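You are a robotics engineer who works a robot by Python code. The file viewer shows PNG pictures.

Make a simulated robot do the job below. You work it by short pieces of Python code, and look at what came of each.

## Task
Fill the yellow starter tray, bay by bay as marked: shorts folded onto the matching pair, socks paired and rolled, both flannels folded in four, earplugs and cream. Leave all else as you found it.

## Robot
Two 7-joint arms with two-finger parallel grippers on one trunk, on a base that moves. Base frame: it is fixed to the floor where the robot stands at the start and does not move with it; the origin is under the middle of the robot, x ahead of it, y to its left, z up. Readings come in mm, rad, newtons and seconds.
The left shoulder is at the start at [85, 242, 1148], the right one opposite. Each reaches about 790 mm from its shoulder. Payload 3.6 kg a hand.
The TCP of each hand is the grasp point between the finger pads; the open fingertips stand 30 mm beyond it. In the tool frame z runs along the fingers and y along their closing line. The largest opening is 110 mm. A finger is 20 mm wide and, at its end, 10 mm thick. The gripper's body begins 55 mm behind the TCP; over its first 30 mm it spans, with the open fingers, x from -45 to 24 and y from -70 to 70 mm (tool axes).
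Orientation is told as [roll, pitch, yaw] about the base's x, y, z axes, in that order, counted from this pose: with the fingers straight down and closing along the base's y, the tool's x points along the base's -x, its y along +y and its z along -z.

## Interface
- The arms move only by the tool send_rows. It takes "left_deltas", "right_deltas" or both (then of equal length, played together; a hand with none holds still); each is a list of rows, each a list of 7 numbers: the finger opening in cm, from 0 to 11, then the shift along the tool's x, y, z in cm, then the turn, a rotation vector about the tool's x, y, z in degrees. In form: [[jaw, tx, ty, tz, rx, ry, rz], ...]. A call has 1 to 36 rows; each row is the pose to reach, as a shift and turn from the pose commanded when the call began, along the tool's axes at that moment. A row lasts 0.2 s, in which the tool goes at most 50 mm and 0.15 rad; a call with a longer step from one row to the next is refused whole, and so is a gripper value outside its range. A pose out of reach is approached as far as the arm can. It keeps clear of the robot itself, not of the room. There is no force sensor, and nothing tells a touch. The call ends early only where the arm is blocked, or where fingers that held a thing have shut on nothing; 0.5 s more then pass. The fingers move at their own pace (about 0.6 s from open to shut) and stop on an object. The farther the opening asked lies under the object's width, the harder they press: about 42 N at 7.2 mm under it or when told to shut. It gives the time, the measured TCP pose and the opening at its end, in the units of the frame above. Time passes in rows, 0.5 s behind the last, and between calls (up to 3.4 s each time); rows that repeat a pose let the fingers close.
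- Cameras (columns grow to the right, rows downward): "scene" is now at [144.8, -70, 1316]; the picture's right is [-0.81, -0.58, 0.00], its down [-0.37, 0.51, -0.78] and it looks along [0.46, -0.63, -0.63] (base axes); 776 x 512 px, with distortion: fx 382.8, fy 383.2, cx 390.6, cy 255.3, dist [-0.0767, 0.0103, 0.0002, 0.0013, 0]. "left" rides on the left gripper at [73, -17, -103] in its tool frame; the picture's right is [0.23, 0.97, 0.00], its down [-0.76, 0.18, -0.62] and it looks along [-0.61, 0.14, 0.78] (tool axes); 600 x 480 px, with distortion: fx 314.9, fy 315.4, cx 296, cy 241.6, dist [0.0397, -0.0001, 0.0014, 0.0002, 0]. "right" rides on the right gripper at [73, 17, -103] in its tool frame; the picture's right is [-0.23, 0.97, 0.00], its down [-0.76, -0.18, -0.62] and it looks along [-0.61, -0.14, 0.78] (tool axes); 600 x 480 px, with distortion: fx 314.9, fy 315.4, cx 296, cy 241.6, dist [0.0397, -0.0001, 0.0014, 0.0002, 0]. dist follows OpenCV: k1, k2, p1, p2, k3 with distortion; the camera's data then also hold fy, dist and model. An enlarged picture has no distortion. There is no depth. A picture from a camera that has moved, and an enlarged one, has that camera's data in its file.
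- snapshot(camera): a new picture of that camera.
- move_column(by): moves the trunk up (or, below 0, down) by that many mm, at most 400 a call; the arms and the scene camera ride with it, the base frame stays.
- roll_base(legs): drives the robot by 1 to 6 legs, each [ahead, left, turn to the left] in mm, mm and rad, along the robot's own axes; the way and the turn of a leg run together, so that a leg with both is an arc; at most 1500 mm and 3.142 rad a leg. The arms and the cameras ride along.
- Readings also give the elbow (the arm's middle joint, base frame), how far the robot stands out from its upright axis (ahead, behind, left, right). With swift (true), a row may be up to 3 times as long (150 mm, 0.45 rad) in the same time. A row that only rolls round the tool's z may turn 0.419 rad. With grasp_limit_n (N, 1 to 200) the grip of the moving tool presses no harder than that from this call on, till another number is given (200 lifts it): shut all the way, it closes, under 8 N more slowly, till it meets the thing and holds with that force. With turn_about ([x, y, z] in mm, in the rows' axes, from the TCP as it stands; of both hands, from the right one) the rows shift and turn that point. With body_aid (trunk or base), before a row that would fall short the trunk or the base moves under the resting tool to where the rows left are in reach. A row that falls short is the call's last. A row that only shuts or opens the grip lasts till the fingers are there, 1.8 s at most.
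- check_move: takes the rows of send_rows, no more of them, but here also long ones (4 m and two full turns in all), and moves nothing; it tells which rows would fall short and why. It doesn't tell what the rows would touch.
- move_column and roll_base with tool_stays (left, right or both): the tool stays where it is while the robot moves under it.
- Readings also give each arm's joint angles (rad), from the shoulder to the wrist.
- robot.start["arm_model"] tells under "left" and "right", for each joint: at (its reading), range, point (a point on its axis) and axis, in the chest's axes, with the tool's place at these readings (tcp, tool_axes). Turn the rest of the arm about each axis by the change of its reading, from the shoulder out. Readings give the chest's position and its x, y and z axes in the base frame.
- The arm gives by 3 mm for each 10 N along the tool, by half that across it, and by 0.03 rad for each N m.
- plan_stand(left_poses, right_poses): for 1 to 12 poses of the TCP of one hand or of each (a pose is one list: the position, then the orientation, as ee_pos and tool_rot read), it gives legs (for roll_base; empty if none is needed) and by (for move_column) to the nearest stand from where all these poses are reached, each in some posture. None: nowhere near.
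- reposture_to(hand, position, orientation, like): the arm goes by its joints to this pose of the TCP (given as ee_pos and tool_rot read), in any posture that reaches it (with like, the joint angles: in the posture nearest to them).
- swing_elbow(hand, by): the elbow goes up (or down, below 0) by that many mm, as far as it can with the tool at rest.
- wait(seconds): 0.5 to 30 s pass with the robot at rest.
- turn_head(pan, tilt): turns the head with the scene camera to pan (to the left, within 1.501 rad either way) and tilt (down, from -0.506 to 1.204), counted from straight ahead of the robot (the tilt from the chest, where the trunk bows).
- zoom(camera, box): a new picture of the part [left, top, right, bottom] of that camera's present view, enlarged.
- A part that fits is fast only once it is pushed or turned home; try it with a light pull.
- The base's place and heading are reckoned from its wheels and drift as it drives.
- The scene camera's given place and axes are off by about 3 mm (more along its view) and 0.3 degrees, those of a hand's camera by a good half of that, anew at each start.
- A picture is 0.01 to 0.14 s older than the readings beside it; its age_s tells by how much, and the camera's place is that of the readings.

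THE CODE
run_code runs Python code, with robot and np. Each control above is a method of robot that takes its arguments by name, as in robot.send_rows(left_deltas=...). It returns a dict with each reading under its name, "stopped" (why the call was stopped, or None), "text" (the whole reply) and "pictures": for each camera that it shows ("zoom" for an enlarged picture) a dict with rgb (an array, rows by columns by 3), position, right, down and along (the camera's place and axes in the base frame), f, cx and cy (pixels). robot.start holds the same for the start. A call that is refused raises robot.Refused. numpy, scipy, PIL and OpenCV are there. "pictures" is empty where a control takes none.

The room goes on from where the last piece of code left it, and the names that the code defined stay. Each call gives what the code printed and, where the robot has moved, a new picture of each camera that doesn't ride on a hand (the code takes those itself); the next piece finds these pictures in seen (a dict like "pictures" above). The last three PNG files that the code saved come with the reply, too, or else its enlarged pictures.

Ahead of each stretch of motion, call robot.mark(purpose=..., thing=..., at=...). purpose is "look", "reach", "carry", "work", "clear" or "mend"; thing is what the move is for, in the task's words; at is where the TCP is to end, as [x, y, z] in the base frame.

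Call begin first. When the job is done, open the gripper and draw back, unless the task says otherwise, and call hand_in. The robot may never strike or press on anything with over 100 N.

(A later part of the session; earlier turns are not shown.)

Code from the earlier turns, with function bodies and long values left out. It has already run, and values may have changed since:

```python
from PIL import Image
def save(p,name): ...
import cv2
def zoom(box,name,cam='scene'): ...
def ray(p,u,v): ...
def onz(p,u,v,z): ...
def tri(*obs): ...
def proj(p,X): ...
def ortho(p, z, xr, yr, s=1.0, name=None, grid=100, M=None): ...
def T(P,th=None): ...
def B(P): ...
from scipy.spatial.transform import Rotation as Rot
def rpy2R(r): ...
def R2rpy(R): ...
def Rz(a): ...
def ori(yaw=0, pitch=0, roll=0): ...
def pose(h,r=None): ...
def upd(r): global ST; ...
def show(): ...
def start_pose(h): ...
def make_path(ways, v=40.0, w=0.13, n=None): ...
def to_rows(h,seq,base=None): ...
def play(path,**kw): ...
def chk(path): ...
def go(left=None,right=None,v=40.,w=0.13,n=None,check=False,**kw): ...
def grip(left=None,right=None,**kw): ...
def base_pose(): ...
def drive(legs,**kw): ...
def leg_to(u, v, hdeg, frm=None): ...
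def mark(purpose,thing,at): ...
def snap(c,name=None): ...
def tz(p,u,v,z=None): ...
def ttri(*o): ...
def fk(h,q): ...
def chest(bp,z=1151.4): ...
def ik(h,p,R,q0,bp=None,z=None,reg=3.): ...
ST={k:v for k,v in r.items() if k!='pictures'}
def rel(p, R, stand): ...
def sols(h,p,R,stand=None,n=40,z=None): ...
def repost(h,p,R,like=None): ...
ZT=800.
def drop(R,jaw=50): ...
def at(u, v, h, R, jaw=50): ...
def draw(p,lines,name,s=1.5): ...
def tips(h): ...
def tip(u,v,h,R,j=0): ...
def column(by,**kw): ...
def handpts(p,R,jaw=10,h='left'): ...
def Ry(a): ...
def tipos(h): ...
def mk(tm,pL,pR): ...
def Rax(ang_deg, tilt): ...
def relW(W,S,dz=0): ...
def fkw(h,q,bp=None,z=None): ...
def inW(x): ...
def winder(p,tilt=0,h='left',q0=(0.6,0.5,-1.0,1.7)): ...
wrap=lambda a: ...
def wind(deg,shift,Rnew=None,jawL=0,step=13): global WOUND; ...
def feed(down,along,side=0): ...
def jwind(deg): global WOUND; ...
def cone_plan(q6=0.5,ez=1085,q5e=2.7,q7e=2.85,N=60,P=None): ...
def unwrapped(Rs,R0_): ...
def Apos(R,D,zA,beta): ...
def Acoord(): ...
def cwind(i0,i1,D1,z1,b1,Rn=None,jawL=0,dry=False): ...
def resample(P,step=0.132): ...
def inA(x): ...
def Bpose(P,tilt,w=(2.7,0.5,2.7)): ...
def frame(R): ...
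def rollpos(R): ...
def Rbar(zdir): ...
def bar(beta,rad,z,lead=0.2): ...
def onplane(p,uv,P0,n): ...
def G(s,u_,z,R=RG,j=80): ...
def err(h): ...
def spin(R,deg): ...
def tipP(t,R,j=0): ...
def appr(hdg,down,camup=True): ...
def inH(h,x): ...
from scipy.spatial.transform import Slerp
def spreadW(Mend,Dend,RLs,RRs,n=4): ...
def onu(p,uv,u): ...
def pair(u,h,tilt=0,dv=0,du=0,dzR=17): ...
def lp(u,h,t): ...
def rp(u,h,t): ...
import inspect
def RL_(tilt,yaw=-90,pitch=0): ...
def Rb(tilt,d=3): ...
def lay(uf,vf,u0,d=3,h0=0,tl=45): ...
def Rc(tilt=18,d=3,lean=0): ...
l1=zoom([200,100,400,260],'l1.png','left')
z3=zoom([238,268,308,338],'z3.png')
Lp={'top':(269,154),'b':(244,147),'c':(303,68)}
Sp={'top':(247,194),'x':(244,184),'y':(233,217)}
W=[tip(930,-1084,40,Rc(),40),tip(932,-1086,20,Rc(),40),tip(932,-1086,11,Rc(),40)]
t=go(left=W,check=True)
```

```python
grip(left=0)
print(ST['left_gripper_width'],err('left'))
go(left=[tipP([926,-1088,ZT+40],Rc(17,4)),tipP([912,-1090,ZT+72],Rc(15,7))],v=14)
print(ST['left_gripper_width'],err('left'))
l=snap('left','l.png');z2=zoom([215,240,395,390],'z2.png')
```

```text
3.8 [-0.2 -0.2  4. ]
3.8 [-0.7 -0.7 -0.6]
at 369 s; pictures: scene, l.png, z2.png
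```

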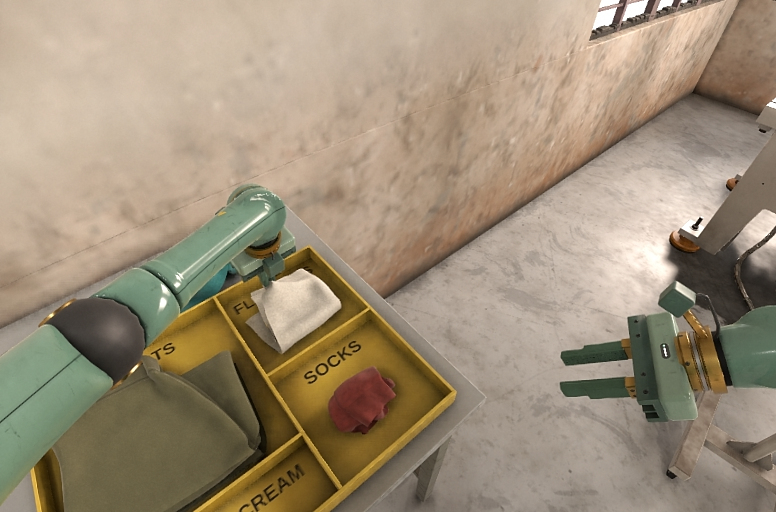

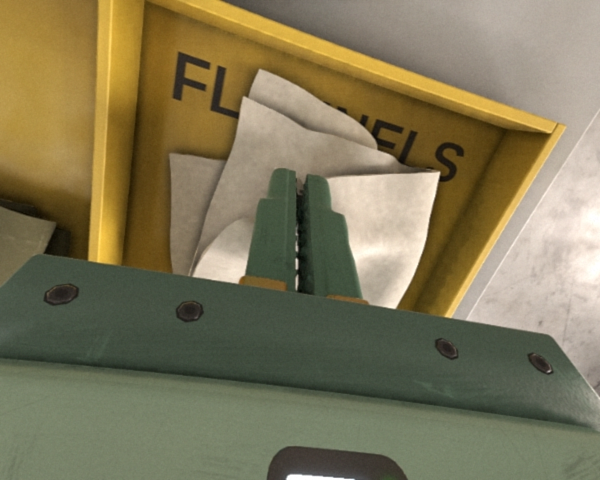

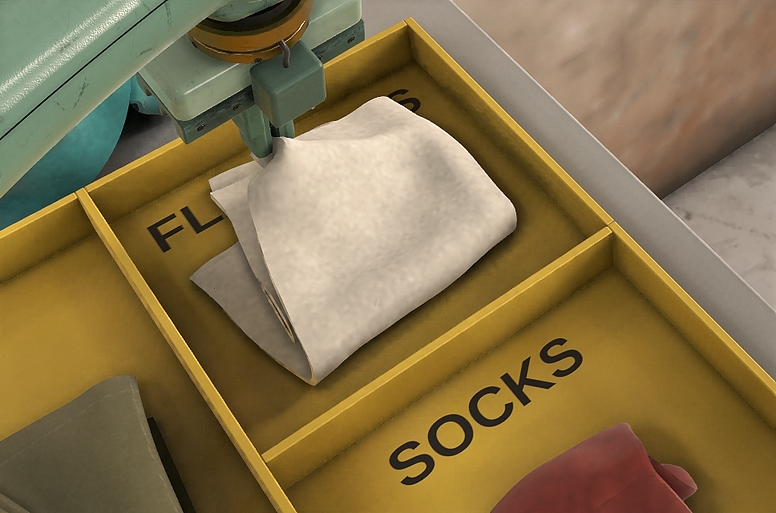

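```python
go(left=[tipP([926,-1087,ZT+42],Rc(17,4)),tipP([934,-1085,ZT+26],Rc())],v=18)
go(left=[tipP([934,-1085,ZT+26],Rc(),42),tipP([934,-1083,ZT+28],Rc(),50),tipP([932,-1072,ZT+42],Rc(18,3,-5),54)],v=10)
print(ST['left_gripper_width'],err('left'))
l=snap('left','l.png');z2=zoom([215,240,395,390],'z2.png')
o=ortho(l,820,(840,1000),(-1180,-970),3,'o.png',M=B,grid=50)
```

```text
54.9 [-0.5 -0.7 -0. ]
at 372 s; pictures: scene, l.png, z2.png, o.png
```

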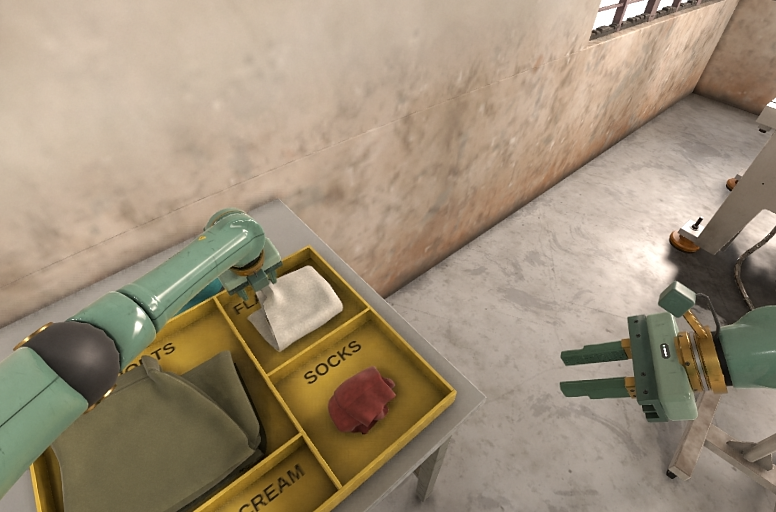

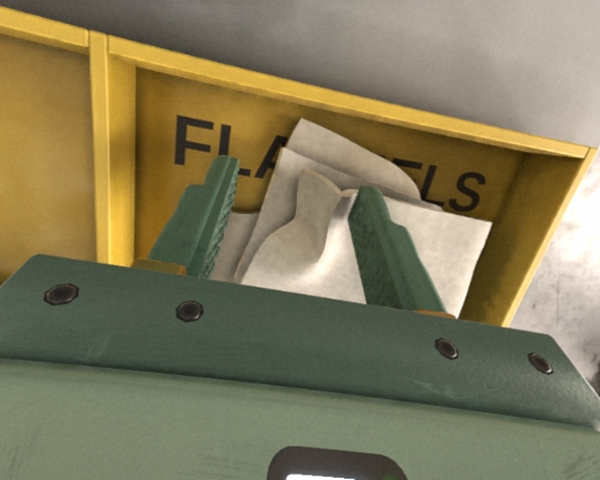

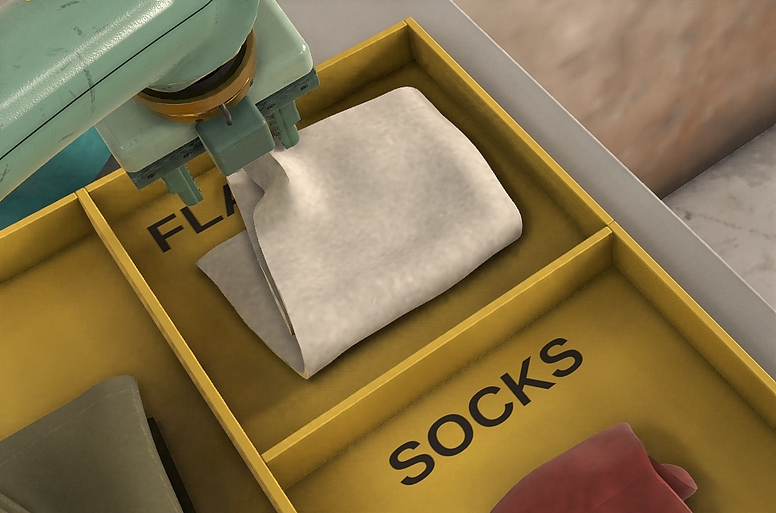

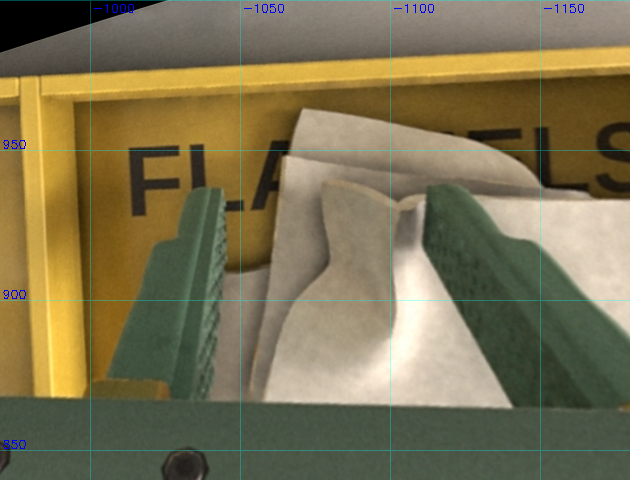

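```python
l1=zoom([220,110,420,270],'l1.png','left')
z3=zoom([240,268,310,328],'z3.png')
```

```text
at 372 s; pictures: l1.png, z3.png
```

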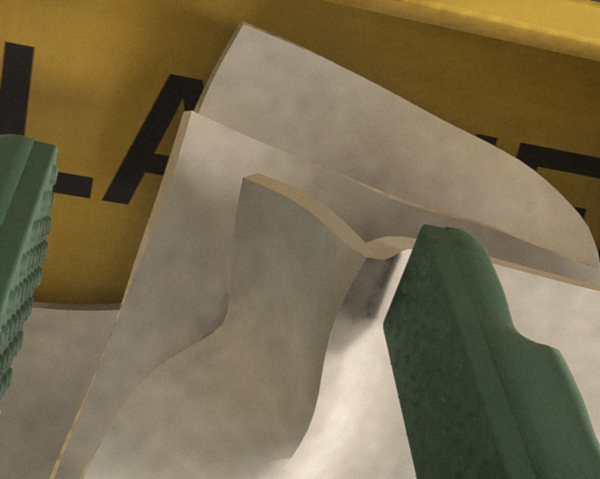

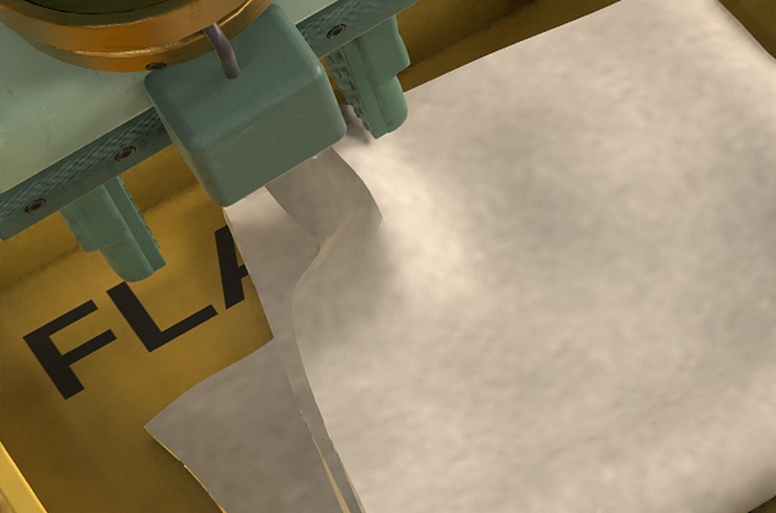

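```python
print('L2 corner',ttri((l1,188,112),(z3,222,207)))
print('notch',ttri((l1,225,325),(z3,318,240)))
for a in [(290,460),(315,400),(330,330),(362,258)]:
    for b in [(380,215),(365,185),(335,150)]:
        print(a,b,ttri((l1,*a),(z3,*b)))
print('bottom corner',tz(z3,145,428,809))
print(tipos('left'))
```

```text
L2 corner (array([  947.9, -1063. ,   822.9]), [1.6, 1.6])
notch (array([  915.2, -1076.2,   832.5]), [1.4, 1.4])
(290, 460) (380, 215) (array([  899. , -1088.9,   849. ]), [1.3, 1.3])
(290, 460) (365, 185) (array([  902.4, -1087.5,   856.9]), [0.1, 0.1])
(290, 460) (335, 150) (array([  907. , -1084.2,   867.6]), [0.2, 0.2])
(315, 400) (380, 215) (array([  907.1, -1091.8,   840.4]), [2.7, 2.7])
(315, 400) (365, 185) (array([  910.1, -1090.2,   848.8]), [1.4, 1.4])
(315, 400) (335, 150) (array([  914.1, -1086.6,   860.3]), [0.9, 0.9])
(330, 330) (380, 215) (array([  916.9, -1094.1,   829.4]), [3.2, 3.2])
(330, 330) (365, 185) (array([  919.3, -1092.4,   838.5]), [1.9, 1.9])
(330, 330) (335, 150) (array([  922.7, -1088.6,   851. ]), [1.3, 1.3])
(362, 258) (380, 215) (array([  928.4, -1098.2,   817.3]), [5.3, 5.3])
(362, 258) (365, 185) (array([  930.3, -1096.2,   827.3]), [3.8, 3.8])
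(362, 258) (335, 150) (array([  932.8, -1092.1,   840.9]), [3.1, 3.1])
bottom corner [  907.1 -1020.4   809. ]
[  932. -1072.   842.]
at 372 s; pictures: none, as the robot has not moved
```

```python
def toT(W):
    # robot-relative (ahead,left,z) waypoints -> table frame at the present stand
    u,v,th=base_pose(); Q=Rz(th); out=[]
    for p,R,j in W: out.append((Q@np.array(p)+[u,v,0],Q@R,j))
    return out
print(base_pose())
Wg=[tip(926,-1085,34,Rc(),42),tip(926,-1086,27,Rc(),42)]
for name,Re_ in [('a',Ry(-30)@ori(-90,-15)),('b',Ry(-40)@ori(-90,0)),('c',Ry(-15)@ori(-90,-35)),('d',Ry(-35)@ori(-130,0))]:
    Wl=[tipP([905,-1090,ZT+120],Rc(20)),tipP([865,-1110,ZT+280],Rz(np.radians(-15))@Ry(-28)@ori(-150,0))]+toT([tipP([560,120,1230],Re_),tipP([520,90,1300],Re_)])
    print(name,go(left=Wg+Wl,check=True), Wl[-1][0].round())
```

```text
(np.float64(274.4885095134413), np.float64(-911.0784972465816), -0.6499999999999999)
17 rows: every row is in reach
a every row is in reach [  736. -1139.  1325.]
17 rows: every row is in reach
b every row is in reach [  728. -1142.  1323.]
19 rows: every row is in reach
c every row is in reach [  748. -1137.  1324.]
15 rows: every row is in reach
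d every row is in reach [  729. -1144.  1325.]
at 372 s; pictures: scene
```

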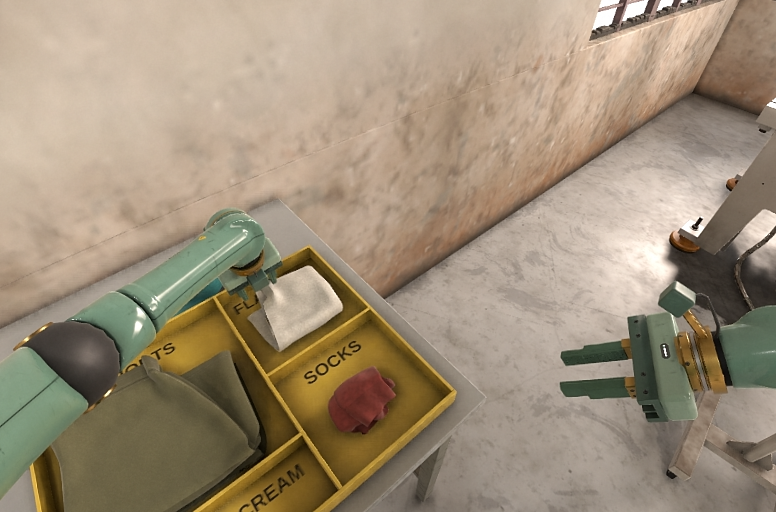

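```python
mark('mend','white flannel',[926,-1086,860])
go(left=Wg,v=14)
grip(left=0)
print(ST['left_gripper_width'],err('left'))
l=snap('left','l.png')
```

```text
3.8 [-0.  -0.6  0.5]
at 373 s; pictures: scene, l.png
```

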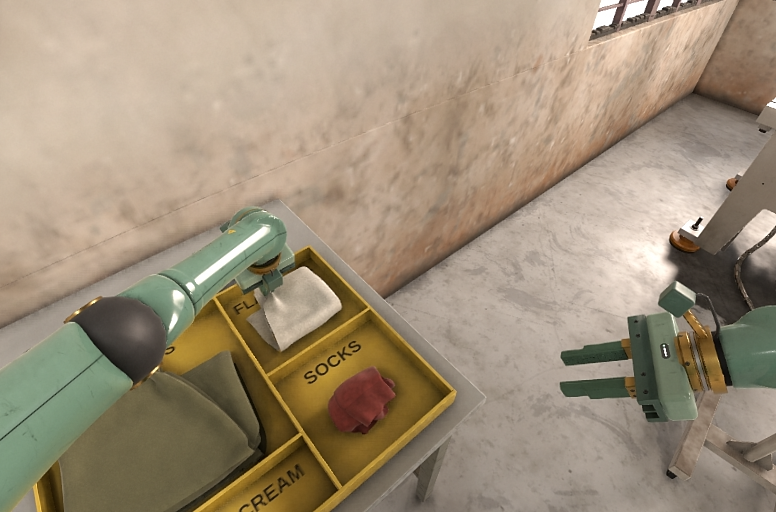

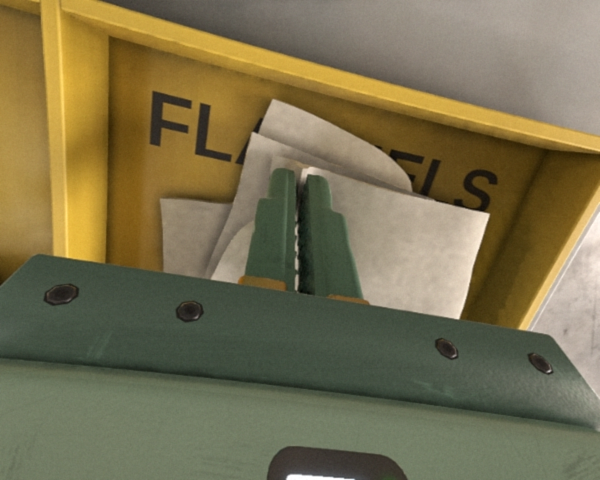

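```python
def Rhang(yaw=-190,pitch=45,lean=20):
    h=np.radians(yaw+180); ax=np.array([np.cos(h),np.sin(h),0])
    return Rot.from_rotvec(ax*np.radians(lean)).as_matrix()@ori(yaw,pitch)
print(Rhang()[:,2], Rhang()[:,0])
for yaw,lean in [(-190,20),(-180,20),(-190,10)]:
    Re_=Rhang(yaw,45,lean)
    Wl=[tipP([905,-1090,ZT+120],Rc(20)),tipP([870,-1105,ZT+280],Rz(np.radians(-20))@Ry(-35)@ori(-180,0))]+toT([tipP([585,140,1230],Re_),tipP([540,80,1300],Re_)])
    print(yaw,lean,go(left=Wl,check=True))
```

```text
[ 0.73836014  0.11538279 -0.66446302] [ 0.65436834 -0.3609584   0.66446302]
15 rows: every row is in reach
-190 20 every row is in reach
14 rows: every row is in reach
-180 20 every row is in reach
15 rows: every row is in reach
-190 10 every row is in reach
at 373 s; pictures: scene
```

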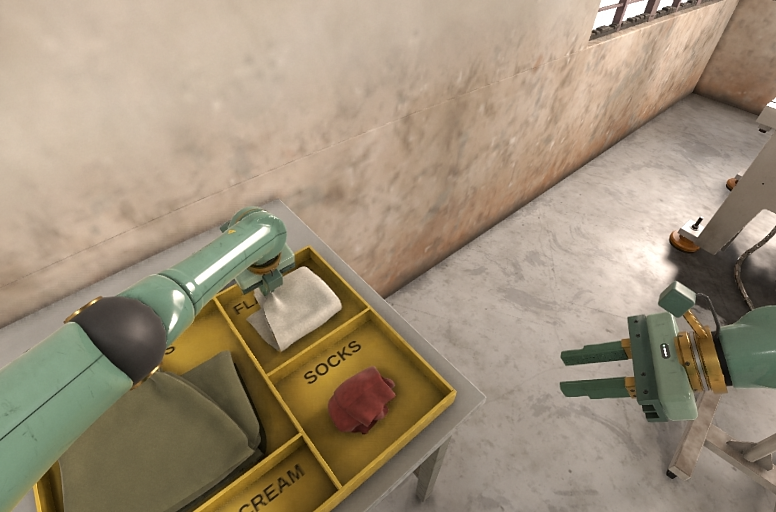

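```python
Re_=Rhang(-190,45,15)
Wl=[tipP([905,-1090,ZT+120],Rc(20)),tipP([870,-1105,ZT+280],Rz(np.radians(-20))@Ry(-35)@ori(-180,0))]+toT([tipP([590,150,1235],Re_),tipP([540,80,1300],Re_)])
mark('mend','white flannel',list(Wl[-1][0]))
go(left=Wl,v=30)
show()
s=snap('scene','s.png'); r=snap('right','r.png')
```

```text
left [  734.5 -1162.3  1320.3] [-20.7  43.2 118.3] jaw 3.8 q [ 1.64  0.35 -1.09  1.85  1.79 -2.47 -1.29] elb [ 742. -862. 1317.]
right [  398.6 -1306.9  1039.7] [-1.00e-01  5.21e+01 -1.45e+02] jaw 33.6 q [ 1.42  1.48 -1.89  2.21 -1.17  0.54 -1.26] elb [   14. -1406.  1281.]
base [ 274.5 -911.1] -37.2 chest z 1302.9 t 377.7 out [550.0, 300.0, 390.0, 620.0] stopped None
at 379 s; pictures: scene, s.png, r.png
```

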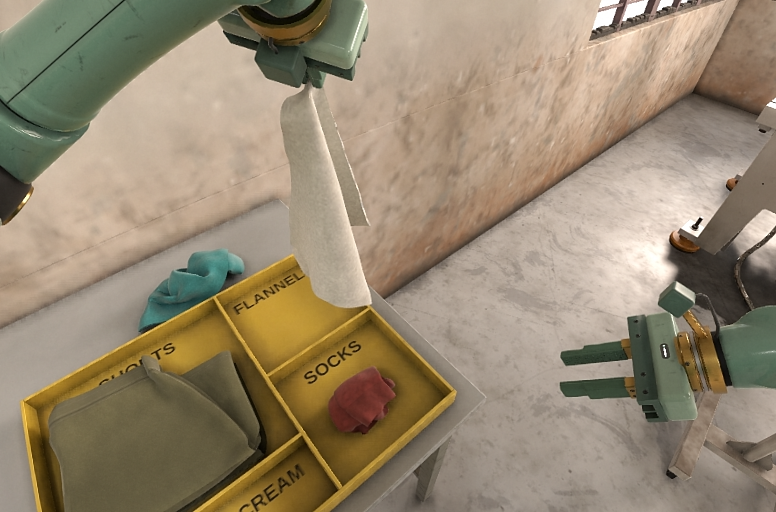

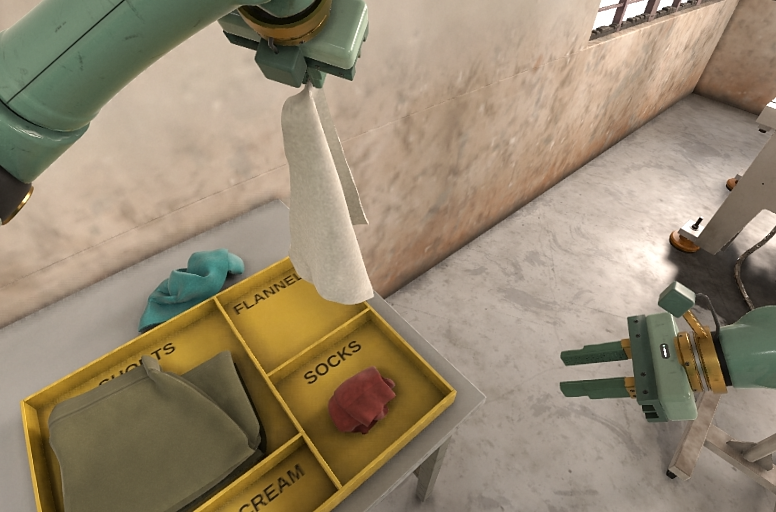

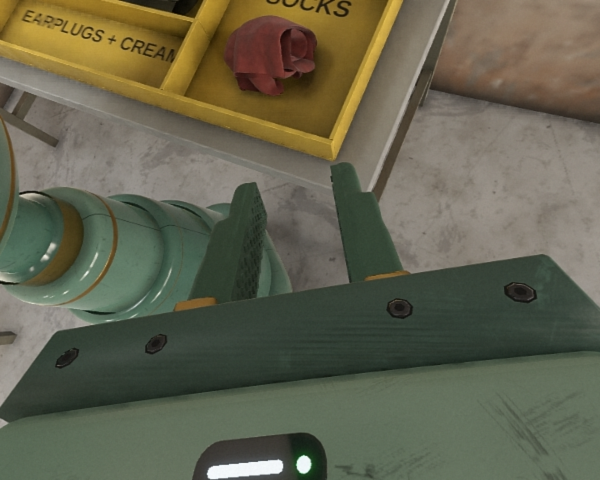

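```python
z=zoom([230,60,430,330],'z.png')
l=snap('left','l.png')
def toR(p):
    u,v,th=base_pose(); return Rz(-th)@(np.array(p)-[u,v,0])
for px in [(232,206),(262,225),(291,290)]:
    print('base',[toR(tz(r,*px,zz)).round() for zz in (100,250)])
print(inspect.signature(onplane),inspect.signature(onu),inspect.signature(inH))
```

```text
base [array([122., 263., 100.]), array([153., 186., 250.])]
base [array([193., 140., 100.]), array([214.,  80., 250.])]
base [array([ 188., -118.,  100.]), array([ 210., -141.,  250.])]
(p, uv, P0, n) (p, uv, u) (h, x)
at 383 s; pictures: z.png, l.png
```

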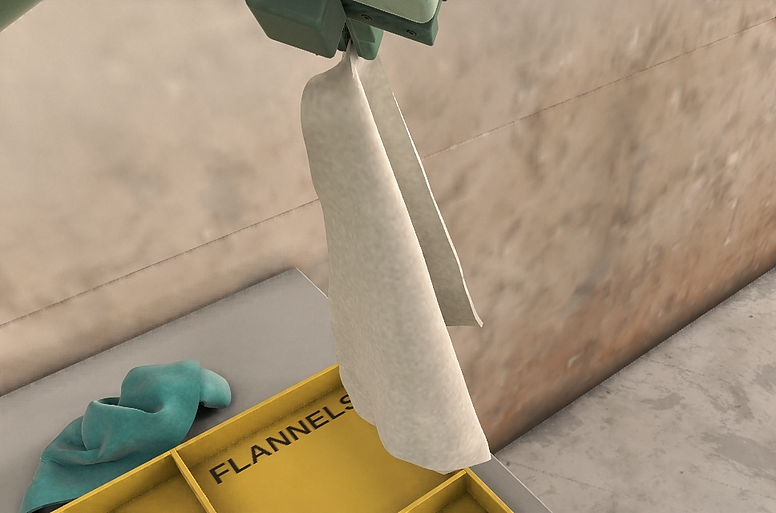

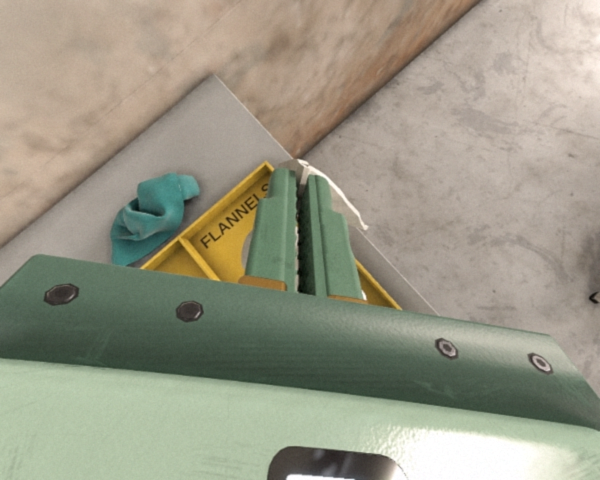

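```python
tl=tipos('left')
Pf,e=ttri((z,483,325),(l,367,228)); print(Pf,e,np.linalg.norm(Pf-tl),toR(Pf).round())
def onsphere(pic,px,C,rad):
    a=tz(pic,*px,1200.);b=tz(pic,*px,900.);d=(b-a)/np.linalg.norm(b-a)
    m=a-C;bb=m@d;cc=m@m-rad**2;D=bb*bb-cc
    return [a+d*(-bb+s*np.sqrt(D)) for s in(-1,1)] if D>0 else None
for rad in (270,280,290):
    print(rad,[toR(x).round() for x in onsphere(z,(491,458),tl,rad)])
print(toR(tl),toR(pose('right')[0]))
```

```text
[  733.9 -1240.1  1058.9] [0.3, 0.3] 250.65872575586798 [ 565.   16. 1059.]
270 [array([ 289.,    4., 1236.]), array([ 414.,    8., 1073.])]
280 [array([ 274.,    3., 1255.]), array([ 428.,    8., 1054.])]
290 [array([ 262.,    3., 1272.]), array([ 441.,    8., 1037.])]
[ 540.   80. 1300.] [ 338.37442137 -239.97291715 1039.7       ]
at 383 s; pictures: none, as the robot has not moved
```

```python
WR=toT([tipP([385,-150,1045],appr(78,22),34),tipP([420,-72,1068],appr(82,12),34)])
t=go(right=WR,check=True); print(t)
if 'every row' in t:
    mark('reach','white flannel',list(WR[-1][0]))
    go(right=WR)
    show()
    r=snap('right','r.png'); z=zoom([280,200,480,400],'z.png')
```

```text
6 rows: every row is in reach
every row is in reach
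left [  734.2 -1162.2  1320.4] [-20.7  43.2 118.3] jaw 3.8 q [ 1.64  0.35 -1.09  1.85  1.8  -2.47 -1.29] elb [ 742. -861. 1317.]
right [  544.3 -1243.4  1074.5] [  -0.6   77.8 -136.2] jaw 33.6 q [ 1.13  1.01 -1.55  1.9  -0.43  0.54 -1.94] elb [  143. -1429.  1209.]
base [ 274.5 -911.1] -37.2 chest z 1302.5 t 388.2 out [550.0, 300.0, 390.0, 560.0] stopped None
at 389 s; pictures: scene, r.png, z.png
```

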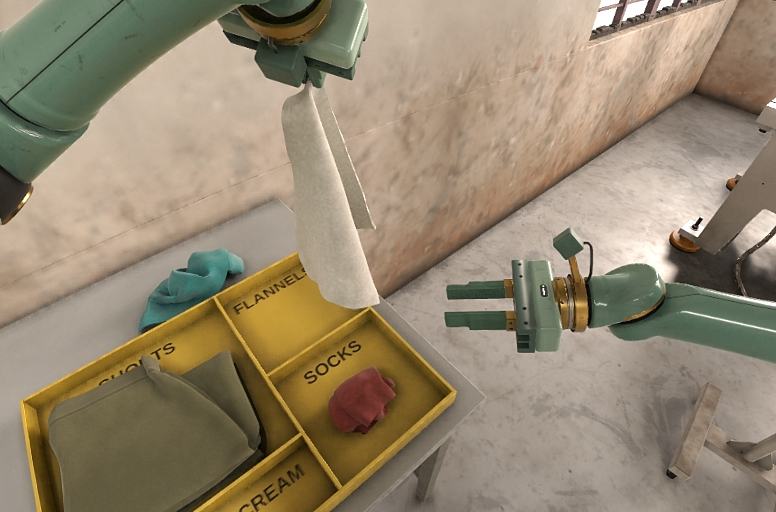

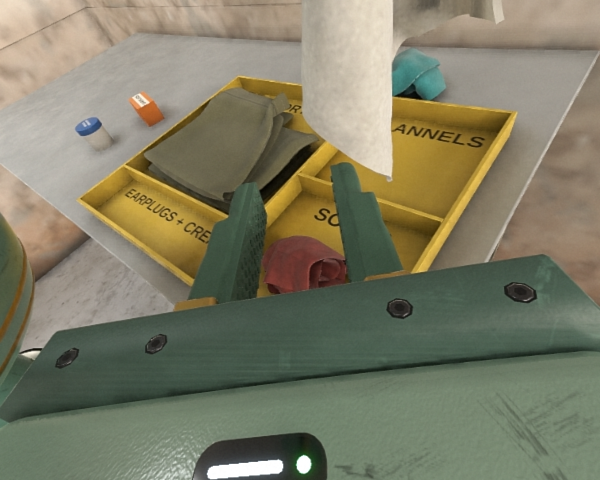

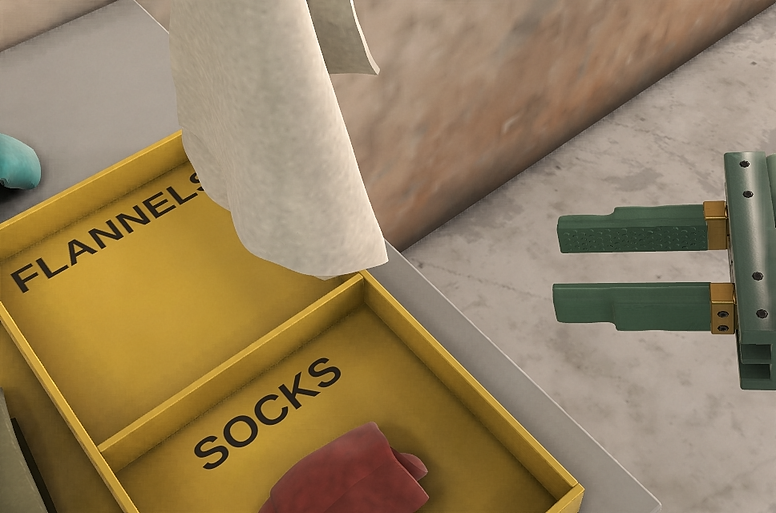

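```python
r1=zoom([270,60,450,204],'r1.png','right'); z=zoom([300,230,420,330],'z.png')
r2=zoom([270,60,450,204],'r2.png','right')
print(toR(ttri((r,391,179),(z,500,400))[0]))
```

```text
[494.71398575  15.16508208 964.5       ]
at 389 s; pictures: r1.png, z.png, r2.png
```

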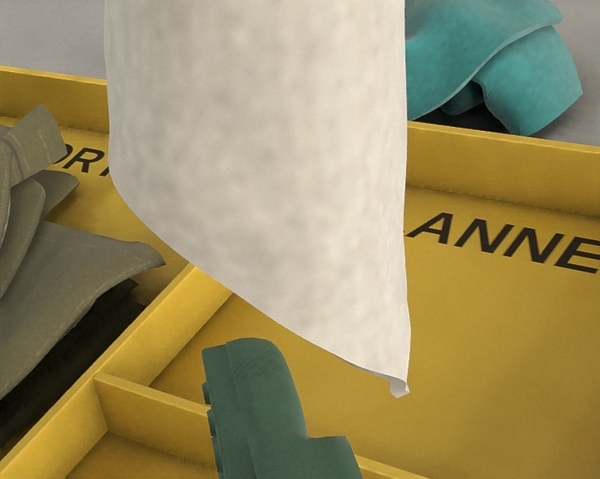

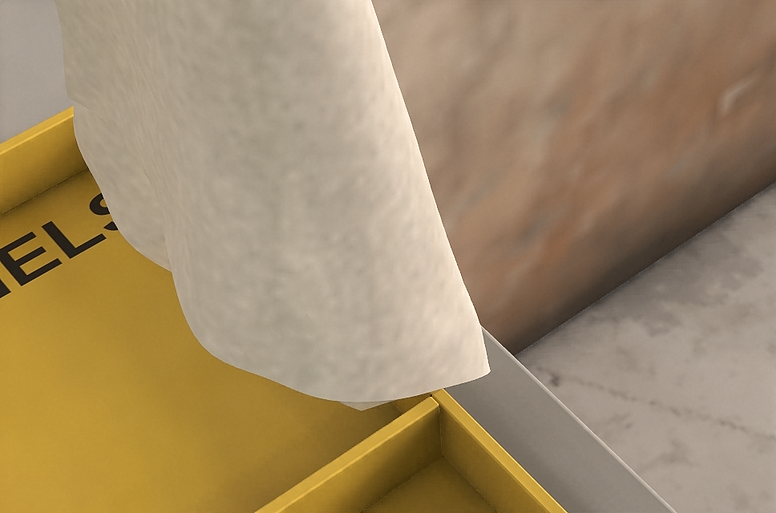

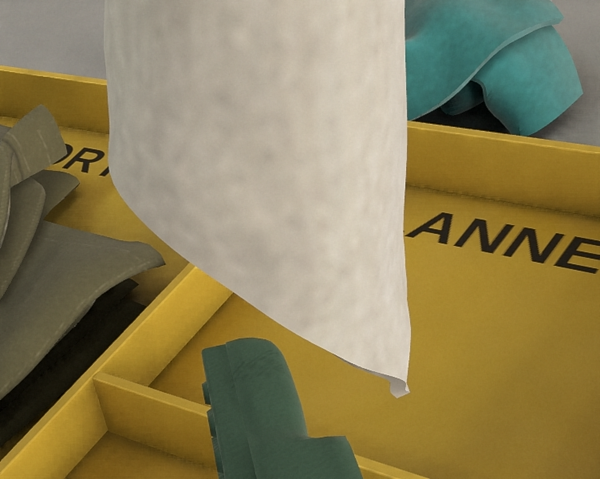

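```python
Pc,e=ttri((r1,405,382),(z,490,372)); print('corner',toR(Pc).round(1),e,np.linalg.norm(Pc-tl))
def matchcurve(pa,ptsa,pb,polyb,n=40):
    polyb=np.array(polyb,float); Q=np.vstack([np.linspace(polyb[i],polyb[i+1],n) for i in range(len(polyb)-1)])
    out=[]
    for a in ptsa:
        best=min(((ttri((pa,*a),(pb,*q))) for q in Q),key=lambda x:sum(x[1]))
        out.append(best)
    return out
for P_,e in matchcurve(r1,[(370,372),(330,355),(250,305),(170,250),(120,200)],z,[(490,372),(440,390),(370,401),(300,392),(240,368),(200,345),(178,300),(172,270)],12): print(toR(P_).round(1),e)
for P_,e in matchcurve(r1,[(410,330),(404,220),(407,100)],z,[(490,372),(482,325),(430,190),(372,0)],25): print('side',toR(P_).round(1),e)
```

```text
corner [498.1  17.5 969.1] [7.2, 7.2] 339.3499161150556
[517.   83.5 922.6] [0.0, 0.0]
[500.8  74.3 942.6] [0.2, 0.2]
[475.9  67.5 975.6] [0.1, 0.1]
[ 455.4   63.4 1003.7] [0.2, 0.2]
[ 446.1   69.8 1018.9] [0.2, 0.2]
side [506.1  22.  987.7] [0.4, 0.4]
side [ 506.4   27.9 1015.1] [0.3, 0.3]
side [ 509.7   34.2 1041. ] [0.2, 0.2]
at 389 s; pictures: none, as the robot has not moved
```

```python
r3=zoom([270,0,470,160],'r3.png','right')
im=r3['rgb'].astype(float); g=im.mean(2); g=np.clip((g-150)*4,0,255).astype(np.uint8); g=cv2.cvtColor(g,cv2.COLOR_GRAY2RGB)
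for zz in range(980,1100,20):
    P_=tz(z,490,372,zz); uv=proj(r3,B(P_[None]))[0]; print(zz,toR(P_).round(),uv.round(),np.linalg.norm(P_-tl).round())
    cv2.circle(g,(int(uv[0]),int(uv[1])),3,(255,0,0),-1); cv2.putText(g,str(zz),(int(uv[0])+4,int(uv[1])),0,0.4,(255,0,0),1)
Image.fromarray(g).save('a.png')
```

```text
980 [481.  15. 980.] [294. 535.] 332.0
1000 [ 466.   15. 1000.] [237. 497.] 316.0
1020 [ 451.   14. 1020.] [172. 454.] 301.0
1040 [ 436.   13. 1040.] [ 99. 405.] 288.0
1060 [ 421.   12. 1060.] [ 16. 349.] 276.0
1080 [ 406.   12. 1080.] [-80. 286.] 267.0
at 389 s; pictures: r3.png, a.png
```

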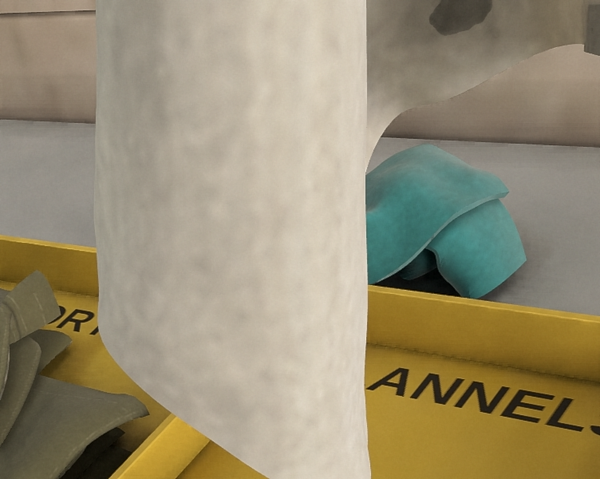

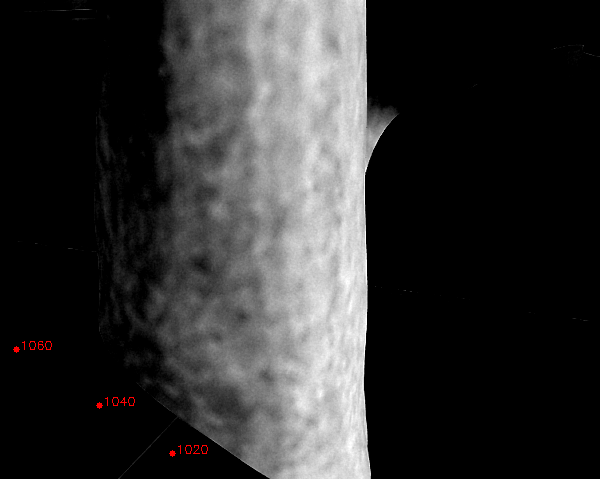

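```python
z=zoom([255,130,385,310],'z.png')
g=z['rgb'].astype(float).mean(2); g=np.clip((g-110)*3,0,255).astype(np.uint8); Image.fromarray(g).save('a.png')
l1=zoom([200,130,420,310],'l1.png','left')
```

```text
at 389 s; pictures: z.png, a.png, l1.png
```

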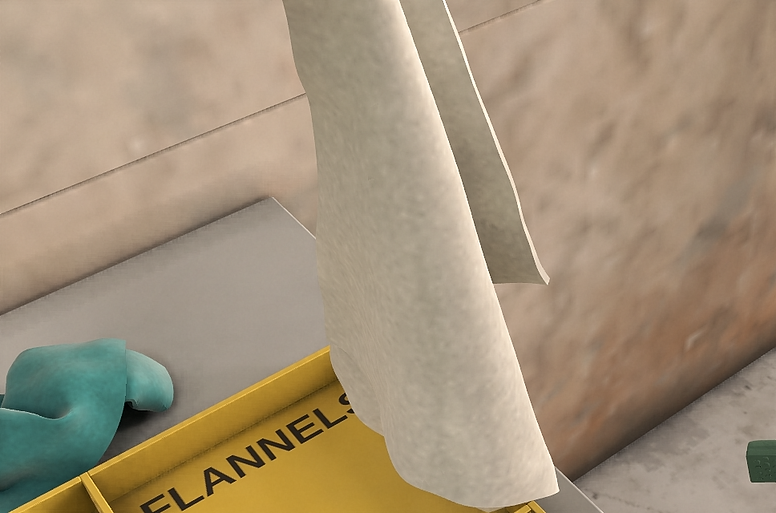

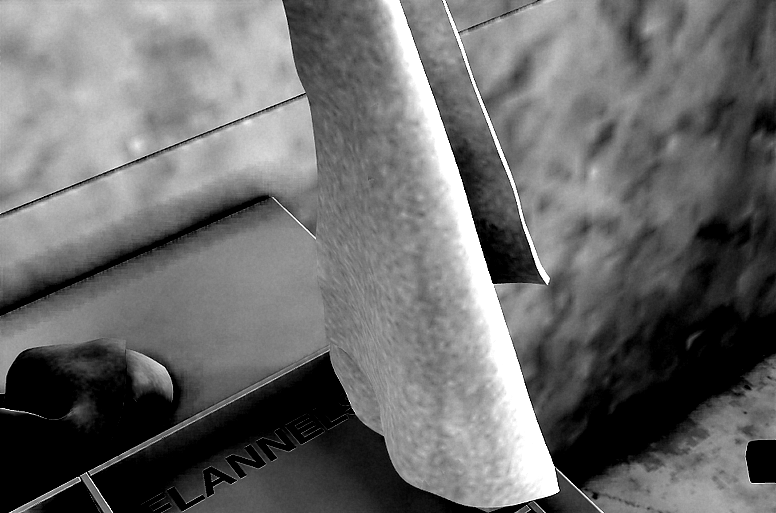

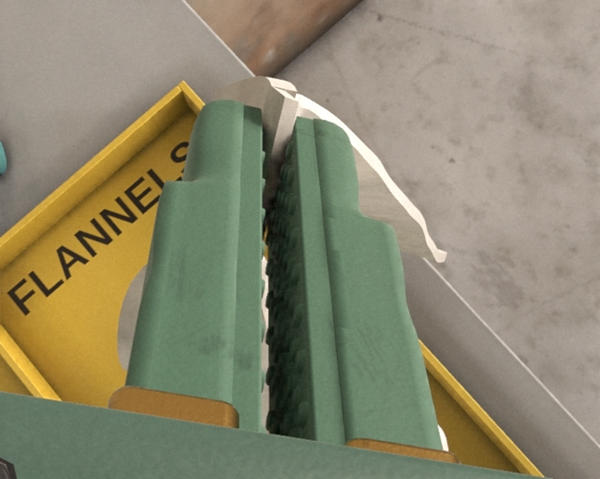

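```python
def lpose(u,h,tilt=0,yaw=-260,pitch=35,v=130): return tipP([u-282,v,ZT+h],Ry(-tilt)@ori(yaw,pitch))
for yaw,pitch in [(-270,40),(-260,35),(-250,40),(-245,45)]:
    W=toT([tipP([500,100,1250],ori((yaw-190)/2,42))]+[lpose(690,350,0,yaw,pitch),lpose(640,262,0,yaw,pitch),lpose(835,98,10,yaw,pitch),lpose(667,17,20,yaw,pitch)])
    print(yaw,pitch,go(left=W,check=True,v=48)[:300])
print([ (j.get('range')) for j in robot.start['arm_model']['left']['joints']] if 'joints' in robot.start['arm_model']['left'] else robot.start['arm_model']['left'])
```

```text
34 rows: left hand would fall short: row 23, 24, 25, 26, 27, 28, 29, 30, 31, 32, 33, 34 (row 23: joint 6, 7 at its end (1 is at the shoulder); short by 21.0 mm and 0.017 rad; another posture of the arm reaches the last pose; with body_aid the robot looks for a place from which the rows are in reach)
-270 40 left hand would fall short: row 23, 24, 25, 26, 27, 28, 29, 30, 31, 32, 33, 34 (row 23: joint 6, 7 at its end (1 is at the shoulder); short by 21.0 mm and 0.017 rad; another posture of the arm reaches the last pose; with body_aid the robot looks for a place from which the rows are in reach)
32 rows: left hand would fall short: row 22, 23, 24, 25, 26, 27, 28, 29, 30, 31, 32 (row 22: joint 6, 7 at its end (1 is at the shoulder); short by 44.0 mm and 0.035 rad; another posture of the arm reaches the last pose; with body_aid the robot looks for a place from which the rows are in reach)
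-260 35 left hand would fall short: row 22, 23, 24, 25, 26, 27, 28, 29, 30, 31, 32 (row 22: joint 6, 7 at its end (1 is at the shoulder); short by 44.0 mm and 0.035 rad; another posture of the arm reaches the last pose; with body_aid the robot looks for a place from which the rows are in reach)
30 rows: every row is in reach
-250 40 every row is in reach
29 rows: every row is in reach
-245 45 every row is in reach
{'at': [1.86174, 0.07732, -1.57464, 1.71304, -2.07083, 1.8949, -2.11831], 'range': [[-1.15192, 2.96706], [-0.40143, 2.56563], [-2.56563, 2.56563], [0.03491, 2.51327], [-2.86234, 2.86234], [-2.86234, 2.86234], [-3.00197, 3.00197]], 'point': [[19.4, 173.9, 0.2], [19.4, 241.9, 0.1], [108.8, 249.2, 27.0], [319.6, 237.0, 90.1], [341.8, 143.1, 96.4], [329.9, -52.3, 92.1], [339.9, -52.4, 38.0]], 'axis': [[0.0, -1.0, 0.0002], [-0.2873, 0.0002, 0.9578], [-0.955, -0.0772, -0.2864], [0.287, 0.0036, -0.9579], [0.0611, 0.9979, 0.022], [0.6378, 0.4483, 0.6262], [-0.1818, 0.0008, 0.9833]], 'slides': [False, False, False, False, False, False, False], 'tcp': [364.4, -52.5, -94.8], 'tool_axes': [[-0.9833, 0.0039, -0.1818], [0.004, 1.0, -0.0001], [0.1818, -0.0008, -0.9833]]}
at 389 s; pictures: scene
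```

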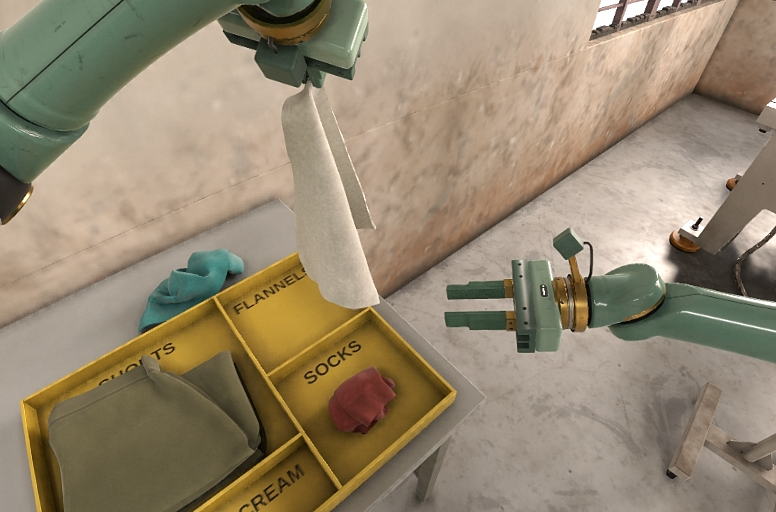

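```python
WR=toT([tipP([490,-72,1070],appr(85,12),34),tipP([562,-45,1078],appr(88,12),34)])
t=go(right=WR,check=True); print(t)
if 'every row' in t:
    go(right=WR)
    r=snap('right','r.png'); r1=zoom([190,40,430,232],'r1.png','right'); z=zoom([320,160,440,260],'z.png')
```

```text
5 rows: every row is in reach
every row is in reach
at 391 s; pictures: scene, r.png, r1.png, z.png
```

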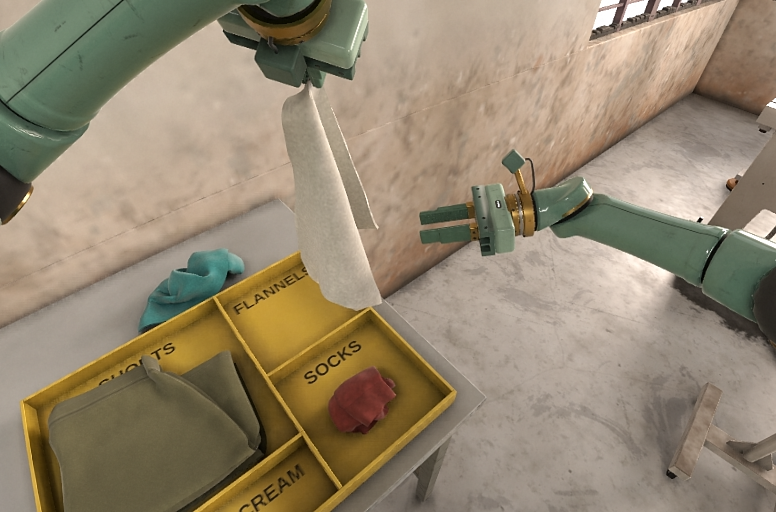

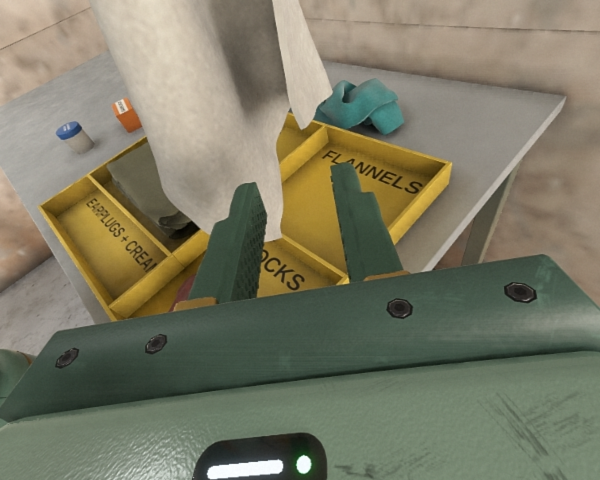

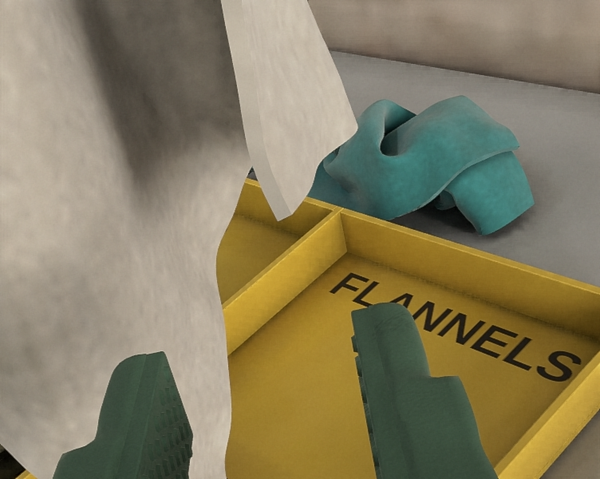

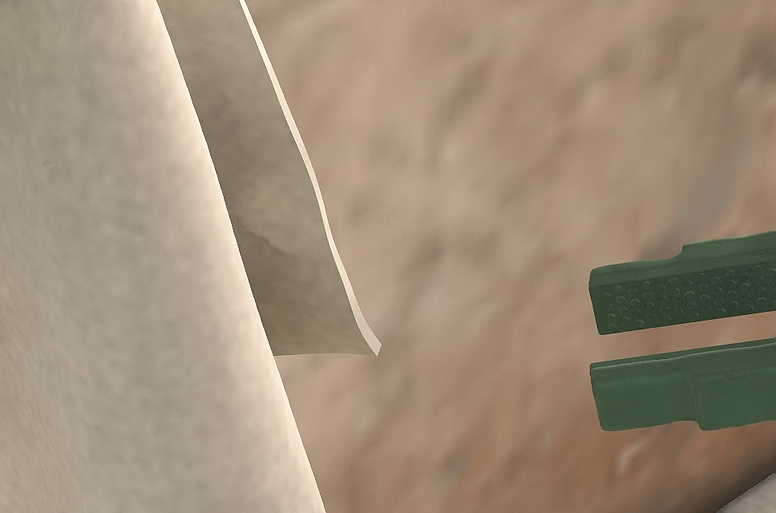

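```python
Pc,e=ttri((r1,283,218),(z,379,351)); print('corner',toR(Pc).round(1),e)
for P_,e in matchcurve(r1,[(305,197),(322,160),(355,130)],z,[(379,354),(330,352),(275,355)],25): print('low',toR(P_).round(1),e)
for P_,e in matchcurve(r1,[(262,165),(248,100),(236,30)],z,[(379,351),(360,320),(330,235),(310,170),(243,0)],25): print('side',toR(P_).round(1),e)
print(toR(tipos('right')))
```

```text
corner [ 567.8   19.9 1064. ] [4.9, 4.9]
low [ 576.1   51.8 1052. ] [2.4, 2.4]
low [ 579.6   53.7 1055.8] [7.9, 7.9]
low [ 586.9   55.4 1056.3] [13.3, 13.3]
side [ 568.5   25.8 1080.1] [0.2, 0.2]
side [ 568.8   29.4 1094.6] [0.0, 0.0]
side [ 569.8   32.7 1108.7] [0.0, 0.0]
[ 562.08299399  -45.05578528 1078.        ]
at 391 s; pictures: none, as the robot has not moved
```

```python
WR=toT([tipP([566,0,1082],appr(80,12),34),tipP([574,45,1079],appr(78,12),34)])
t=go(right=WR,check=True); print(t)
if 'every row' in t:
    go(right=WR,v=24)
    r=snap('right','r.png'); z=zoom([320,160,440,260],'z.png')
```

```text
4 rows: every row is in reach
every row is in reach
at 392 s; pictures: scene, r.png, z.png
```

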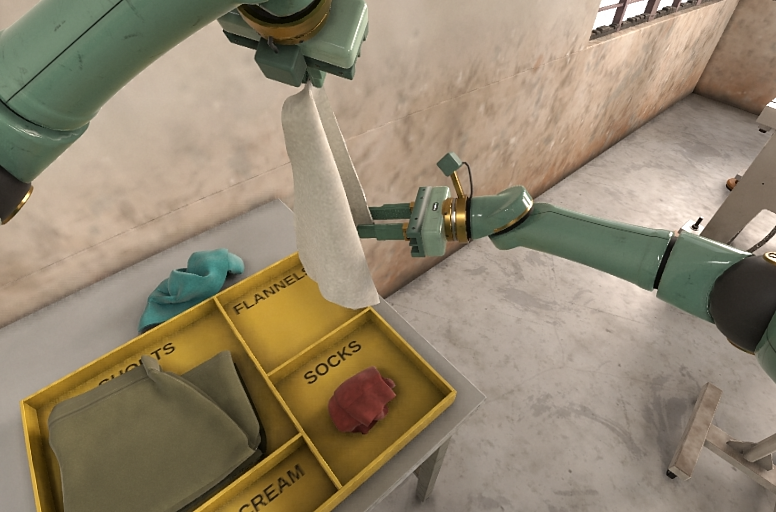

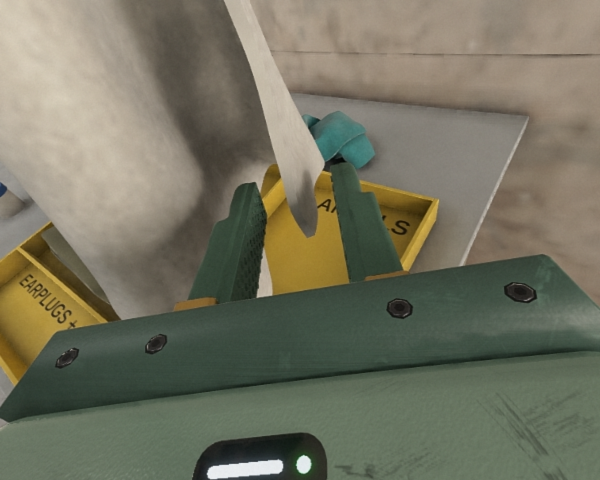

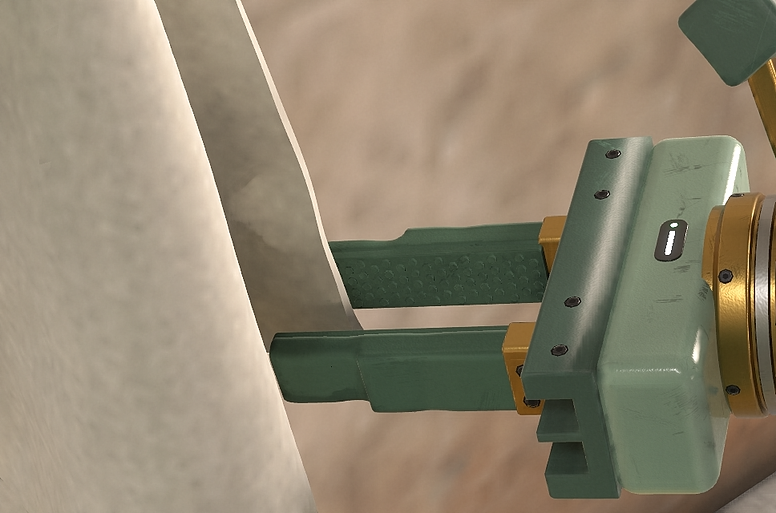

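```python
grip(right=0)
print(ST['right_gripper_width'])
def slerpR(Ra,Rb_): 
    S_=Slerp([0,1],Rot.from_matrix(np.array([Ra,Rb_]))); return lambda x:S_(x).as_matrix()
def spreadR(Mend,Dend,RLe,RRe,n=4,bump=35):
    th=base_pose()[2]
    tl,tr=toR(tipos('left')),toR(tipos('right'));M0=(tl+tr)/2;e0=tl-tr;D0=np.linalg.norm(e0);e0/=D0
    fl=slerpR(Rz(-th)@start_pose('left')[1],RLe);fr=slerpR(Rz(-th)@start_pose('right')[1],RRe)
    ax=np.cross(e0,[0,1,0]);an=np.arccos(e0[1]);ax/=np.linalg.norm(ax)
    WL=[];WR=[]
    for i in range(1,n+1):
        x=i/n;e=Rot.from_rotvec(ax*an*x).apply(e0);M=M0+(np.array(Mend)-M0)*x+[0,0,bump*np.sin(np.pi*x)];D=D0+(Dend-D0)*x
        WL.append(tipP(M+e*D/2,fl(x)));WR.append(tipP(M-e*D/2,fr(x)))
    print('D0',D0)
    return toT(WL),toT(WR)
WL,WR=spreadR([450,10,1195],224,ori(-248,45),ori(-90,22))
print(go(left=WL,right=WR,check=True))
```

```text
2.8
D0 226.30170445469145
10 rows: every row is in reach
every row is in reach
at 393 s; pictures: scene
```

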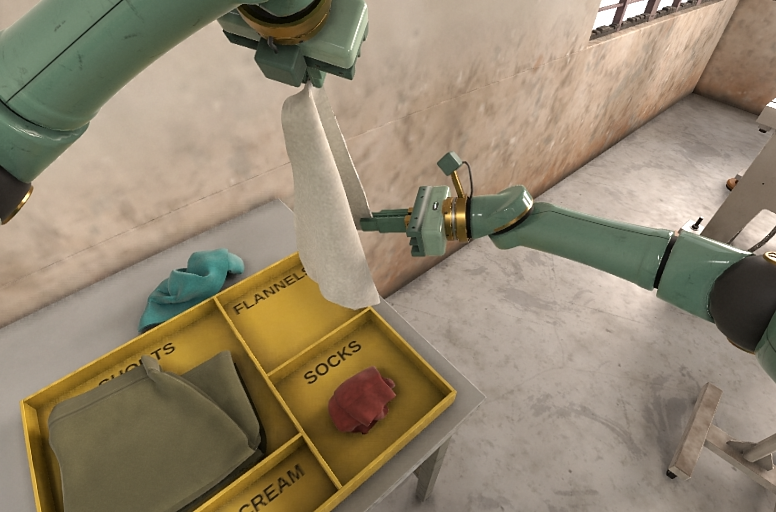

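```python
mark('work','white flannel',list(WR[-1][0]))
go(left=WL,right=WR,v=28,w=0.1)
show(); print(err('left'),err('right'))
s=snap('scene','s.png')
```

```text
left [  711.9 -1066.5  1215.6] [-0.  44.9 74.8] jaw 3.8 q [ 0.86  0.54 -0.31  2.08  2.09 -2.12 -2.59] elb [ 715. -750. 1131.]
right [  563.  -1274.6  1222.6] [ 1.000e-01  2.220e+01 -1.274e+02] jaw 2.8 q [ 2.35  0.58 -2.24  1.78 -1.05  1.14 -1.08] elb [  242. -1381.  1470.]
base [ 274.5 -911.1] -37.2 chest z 1303.1 t 396.1 out [510.0, 300.0, 470.0, 470.0] stopped None
[-0.3 -0.7 -0.6] [-1.2 -1.  -0.2]
at 397 s; pictures: scene, s.png
```

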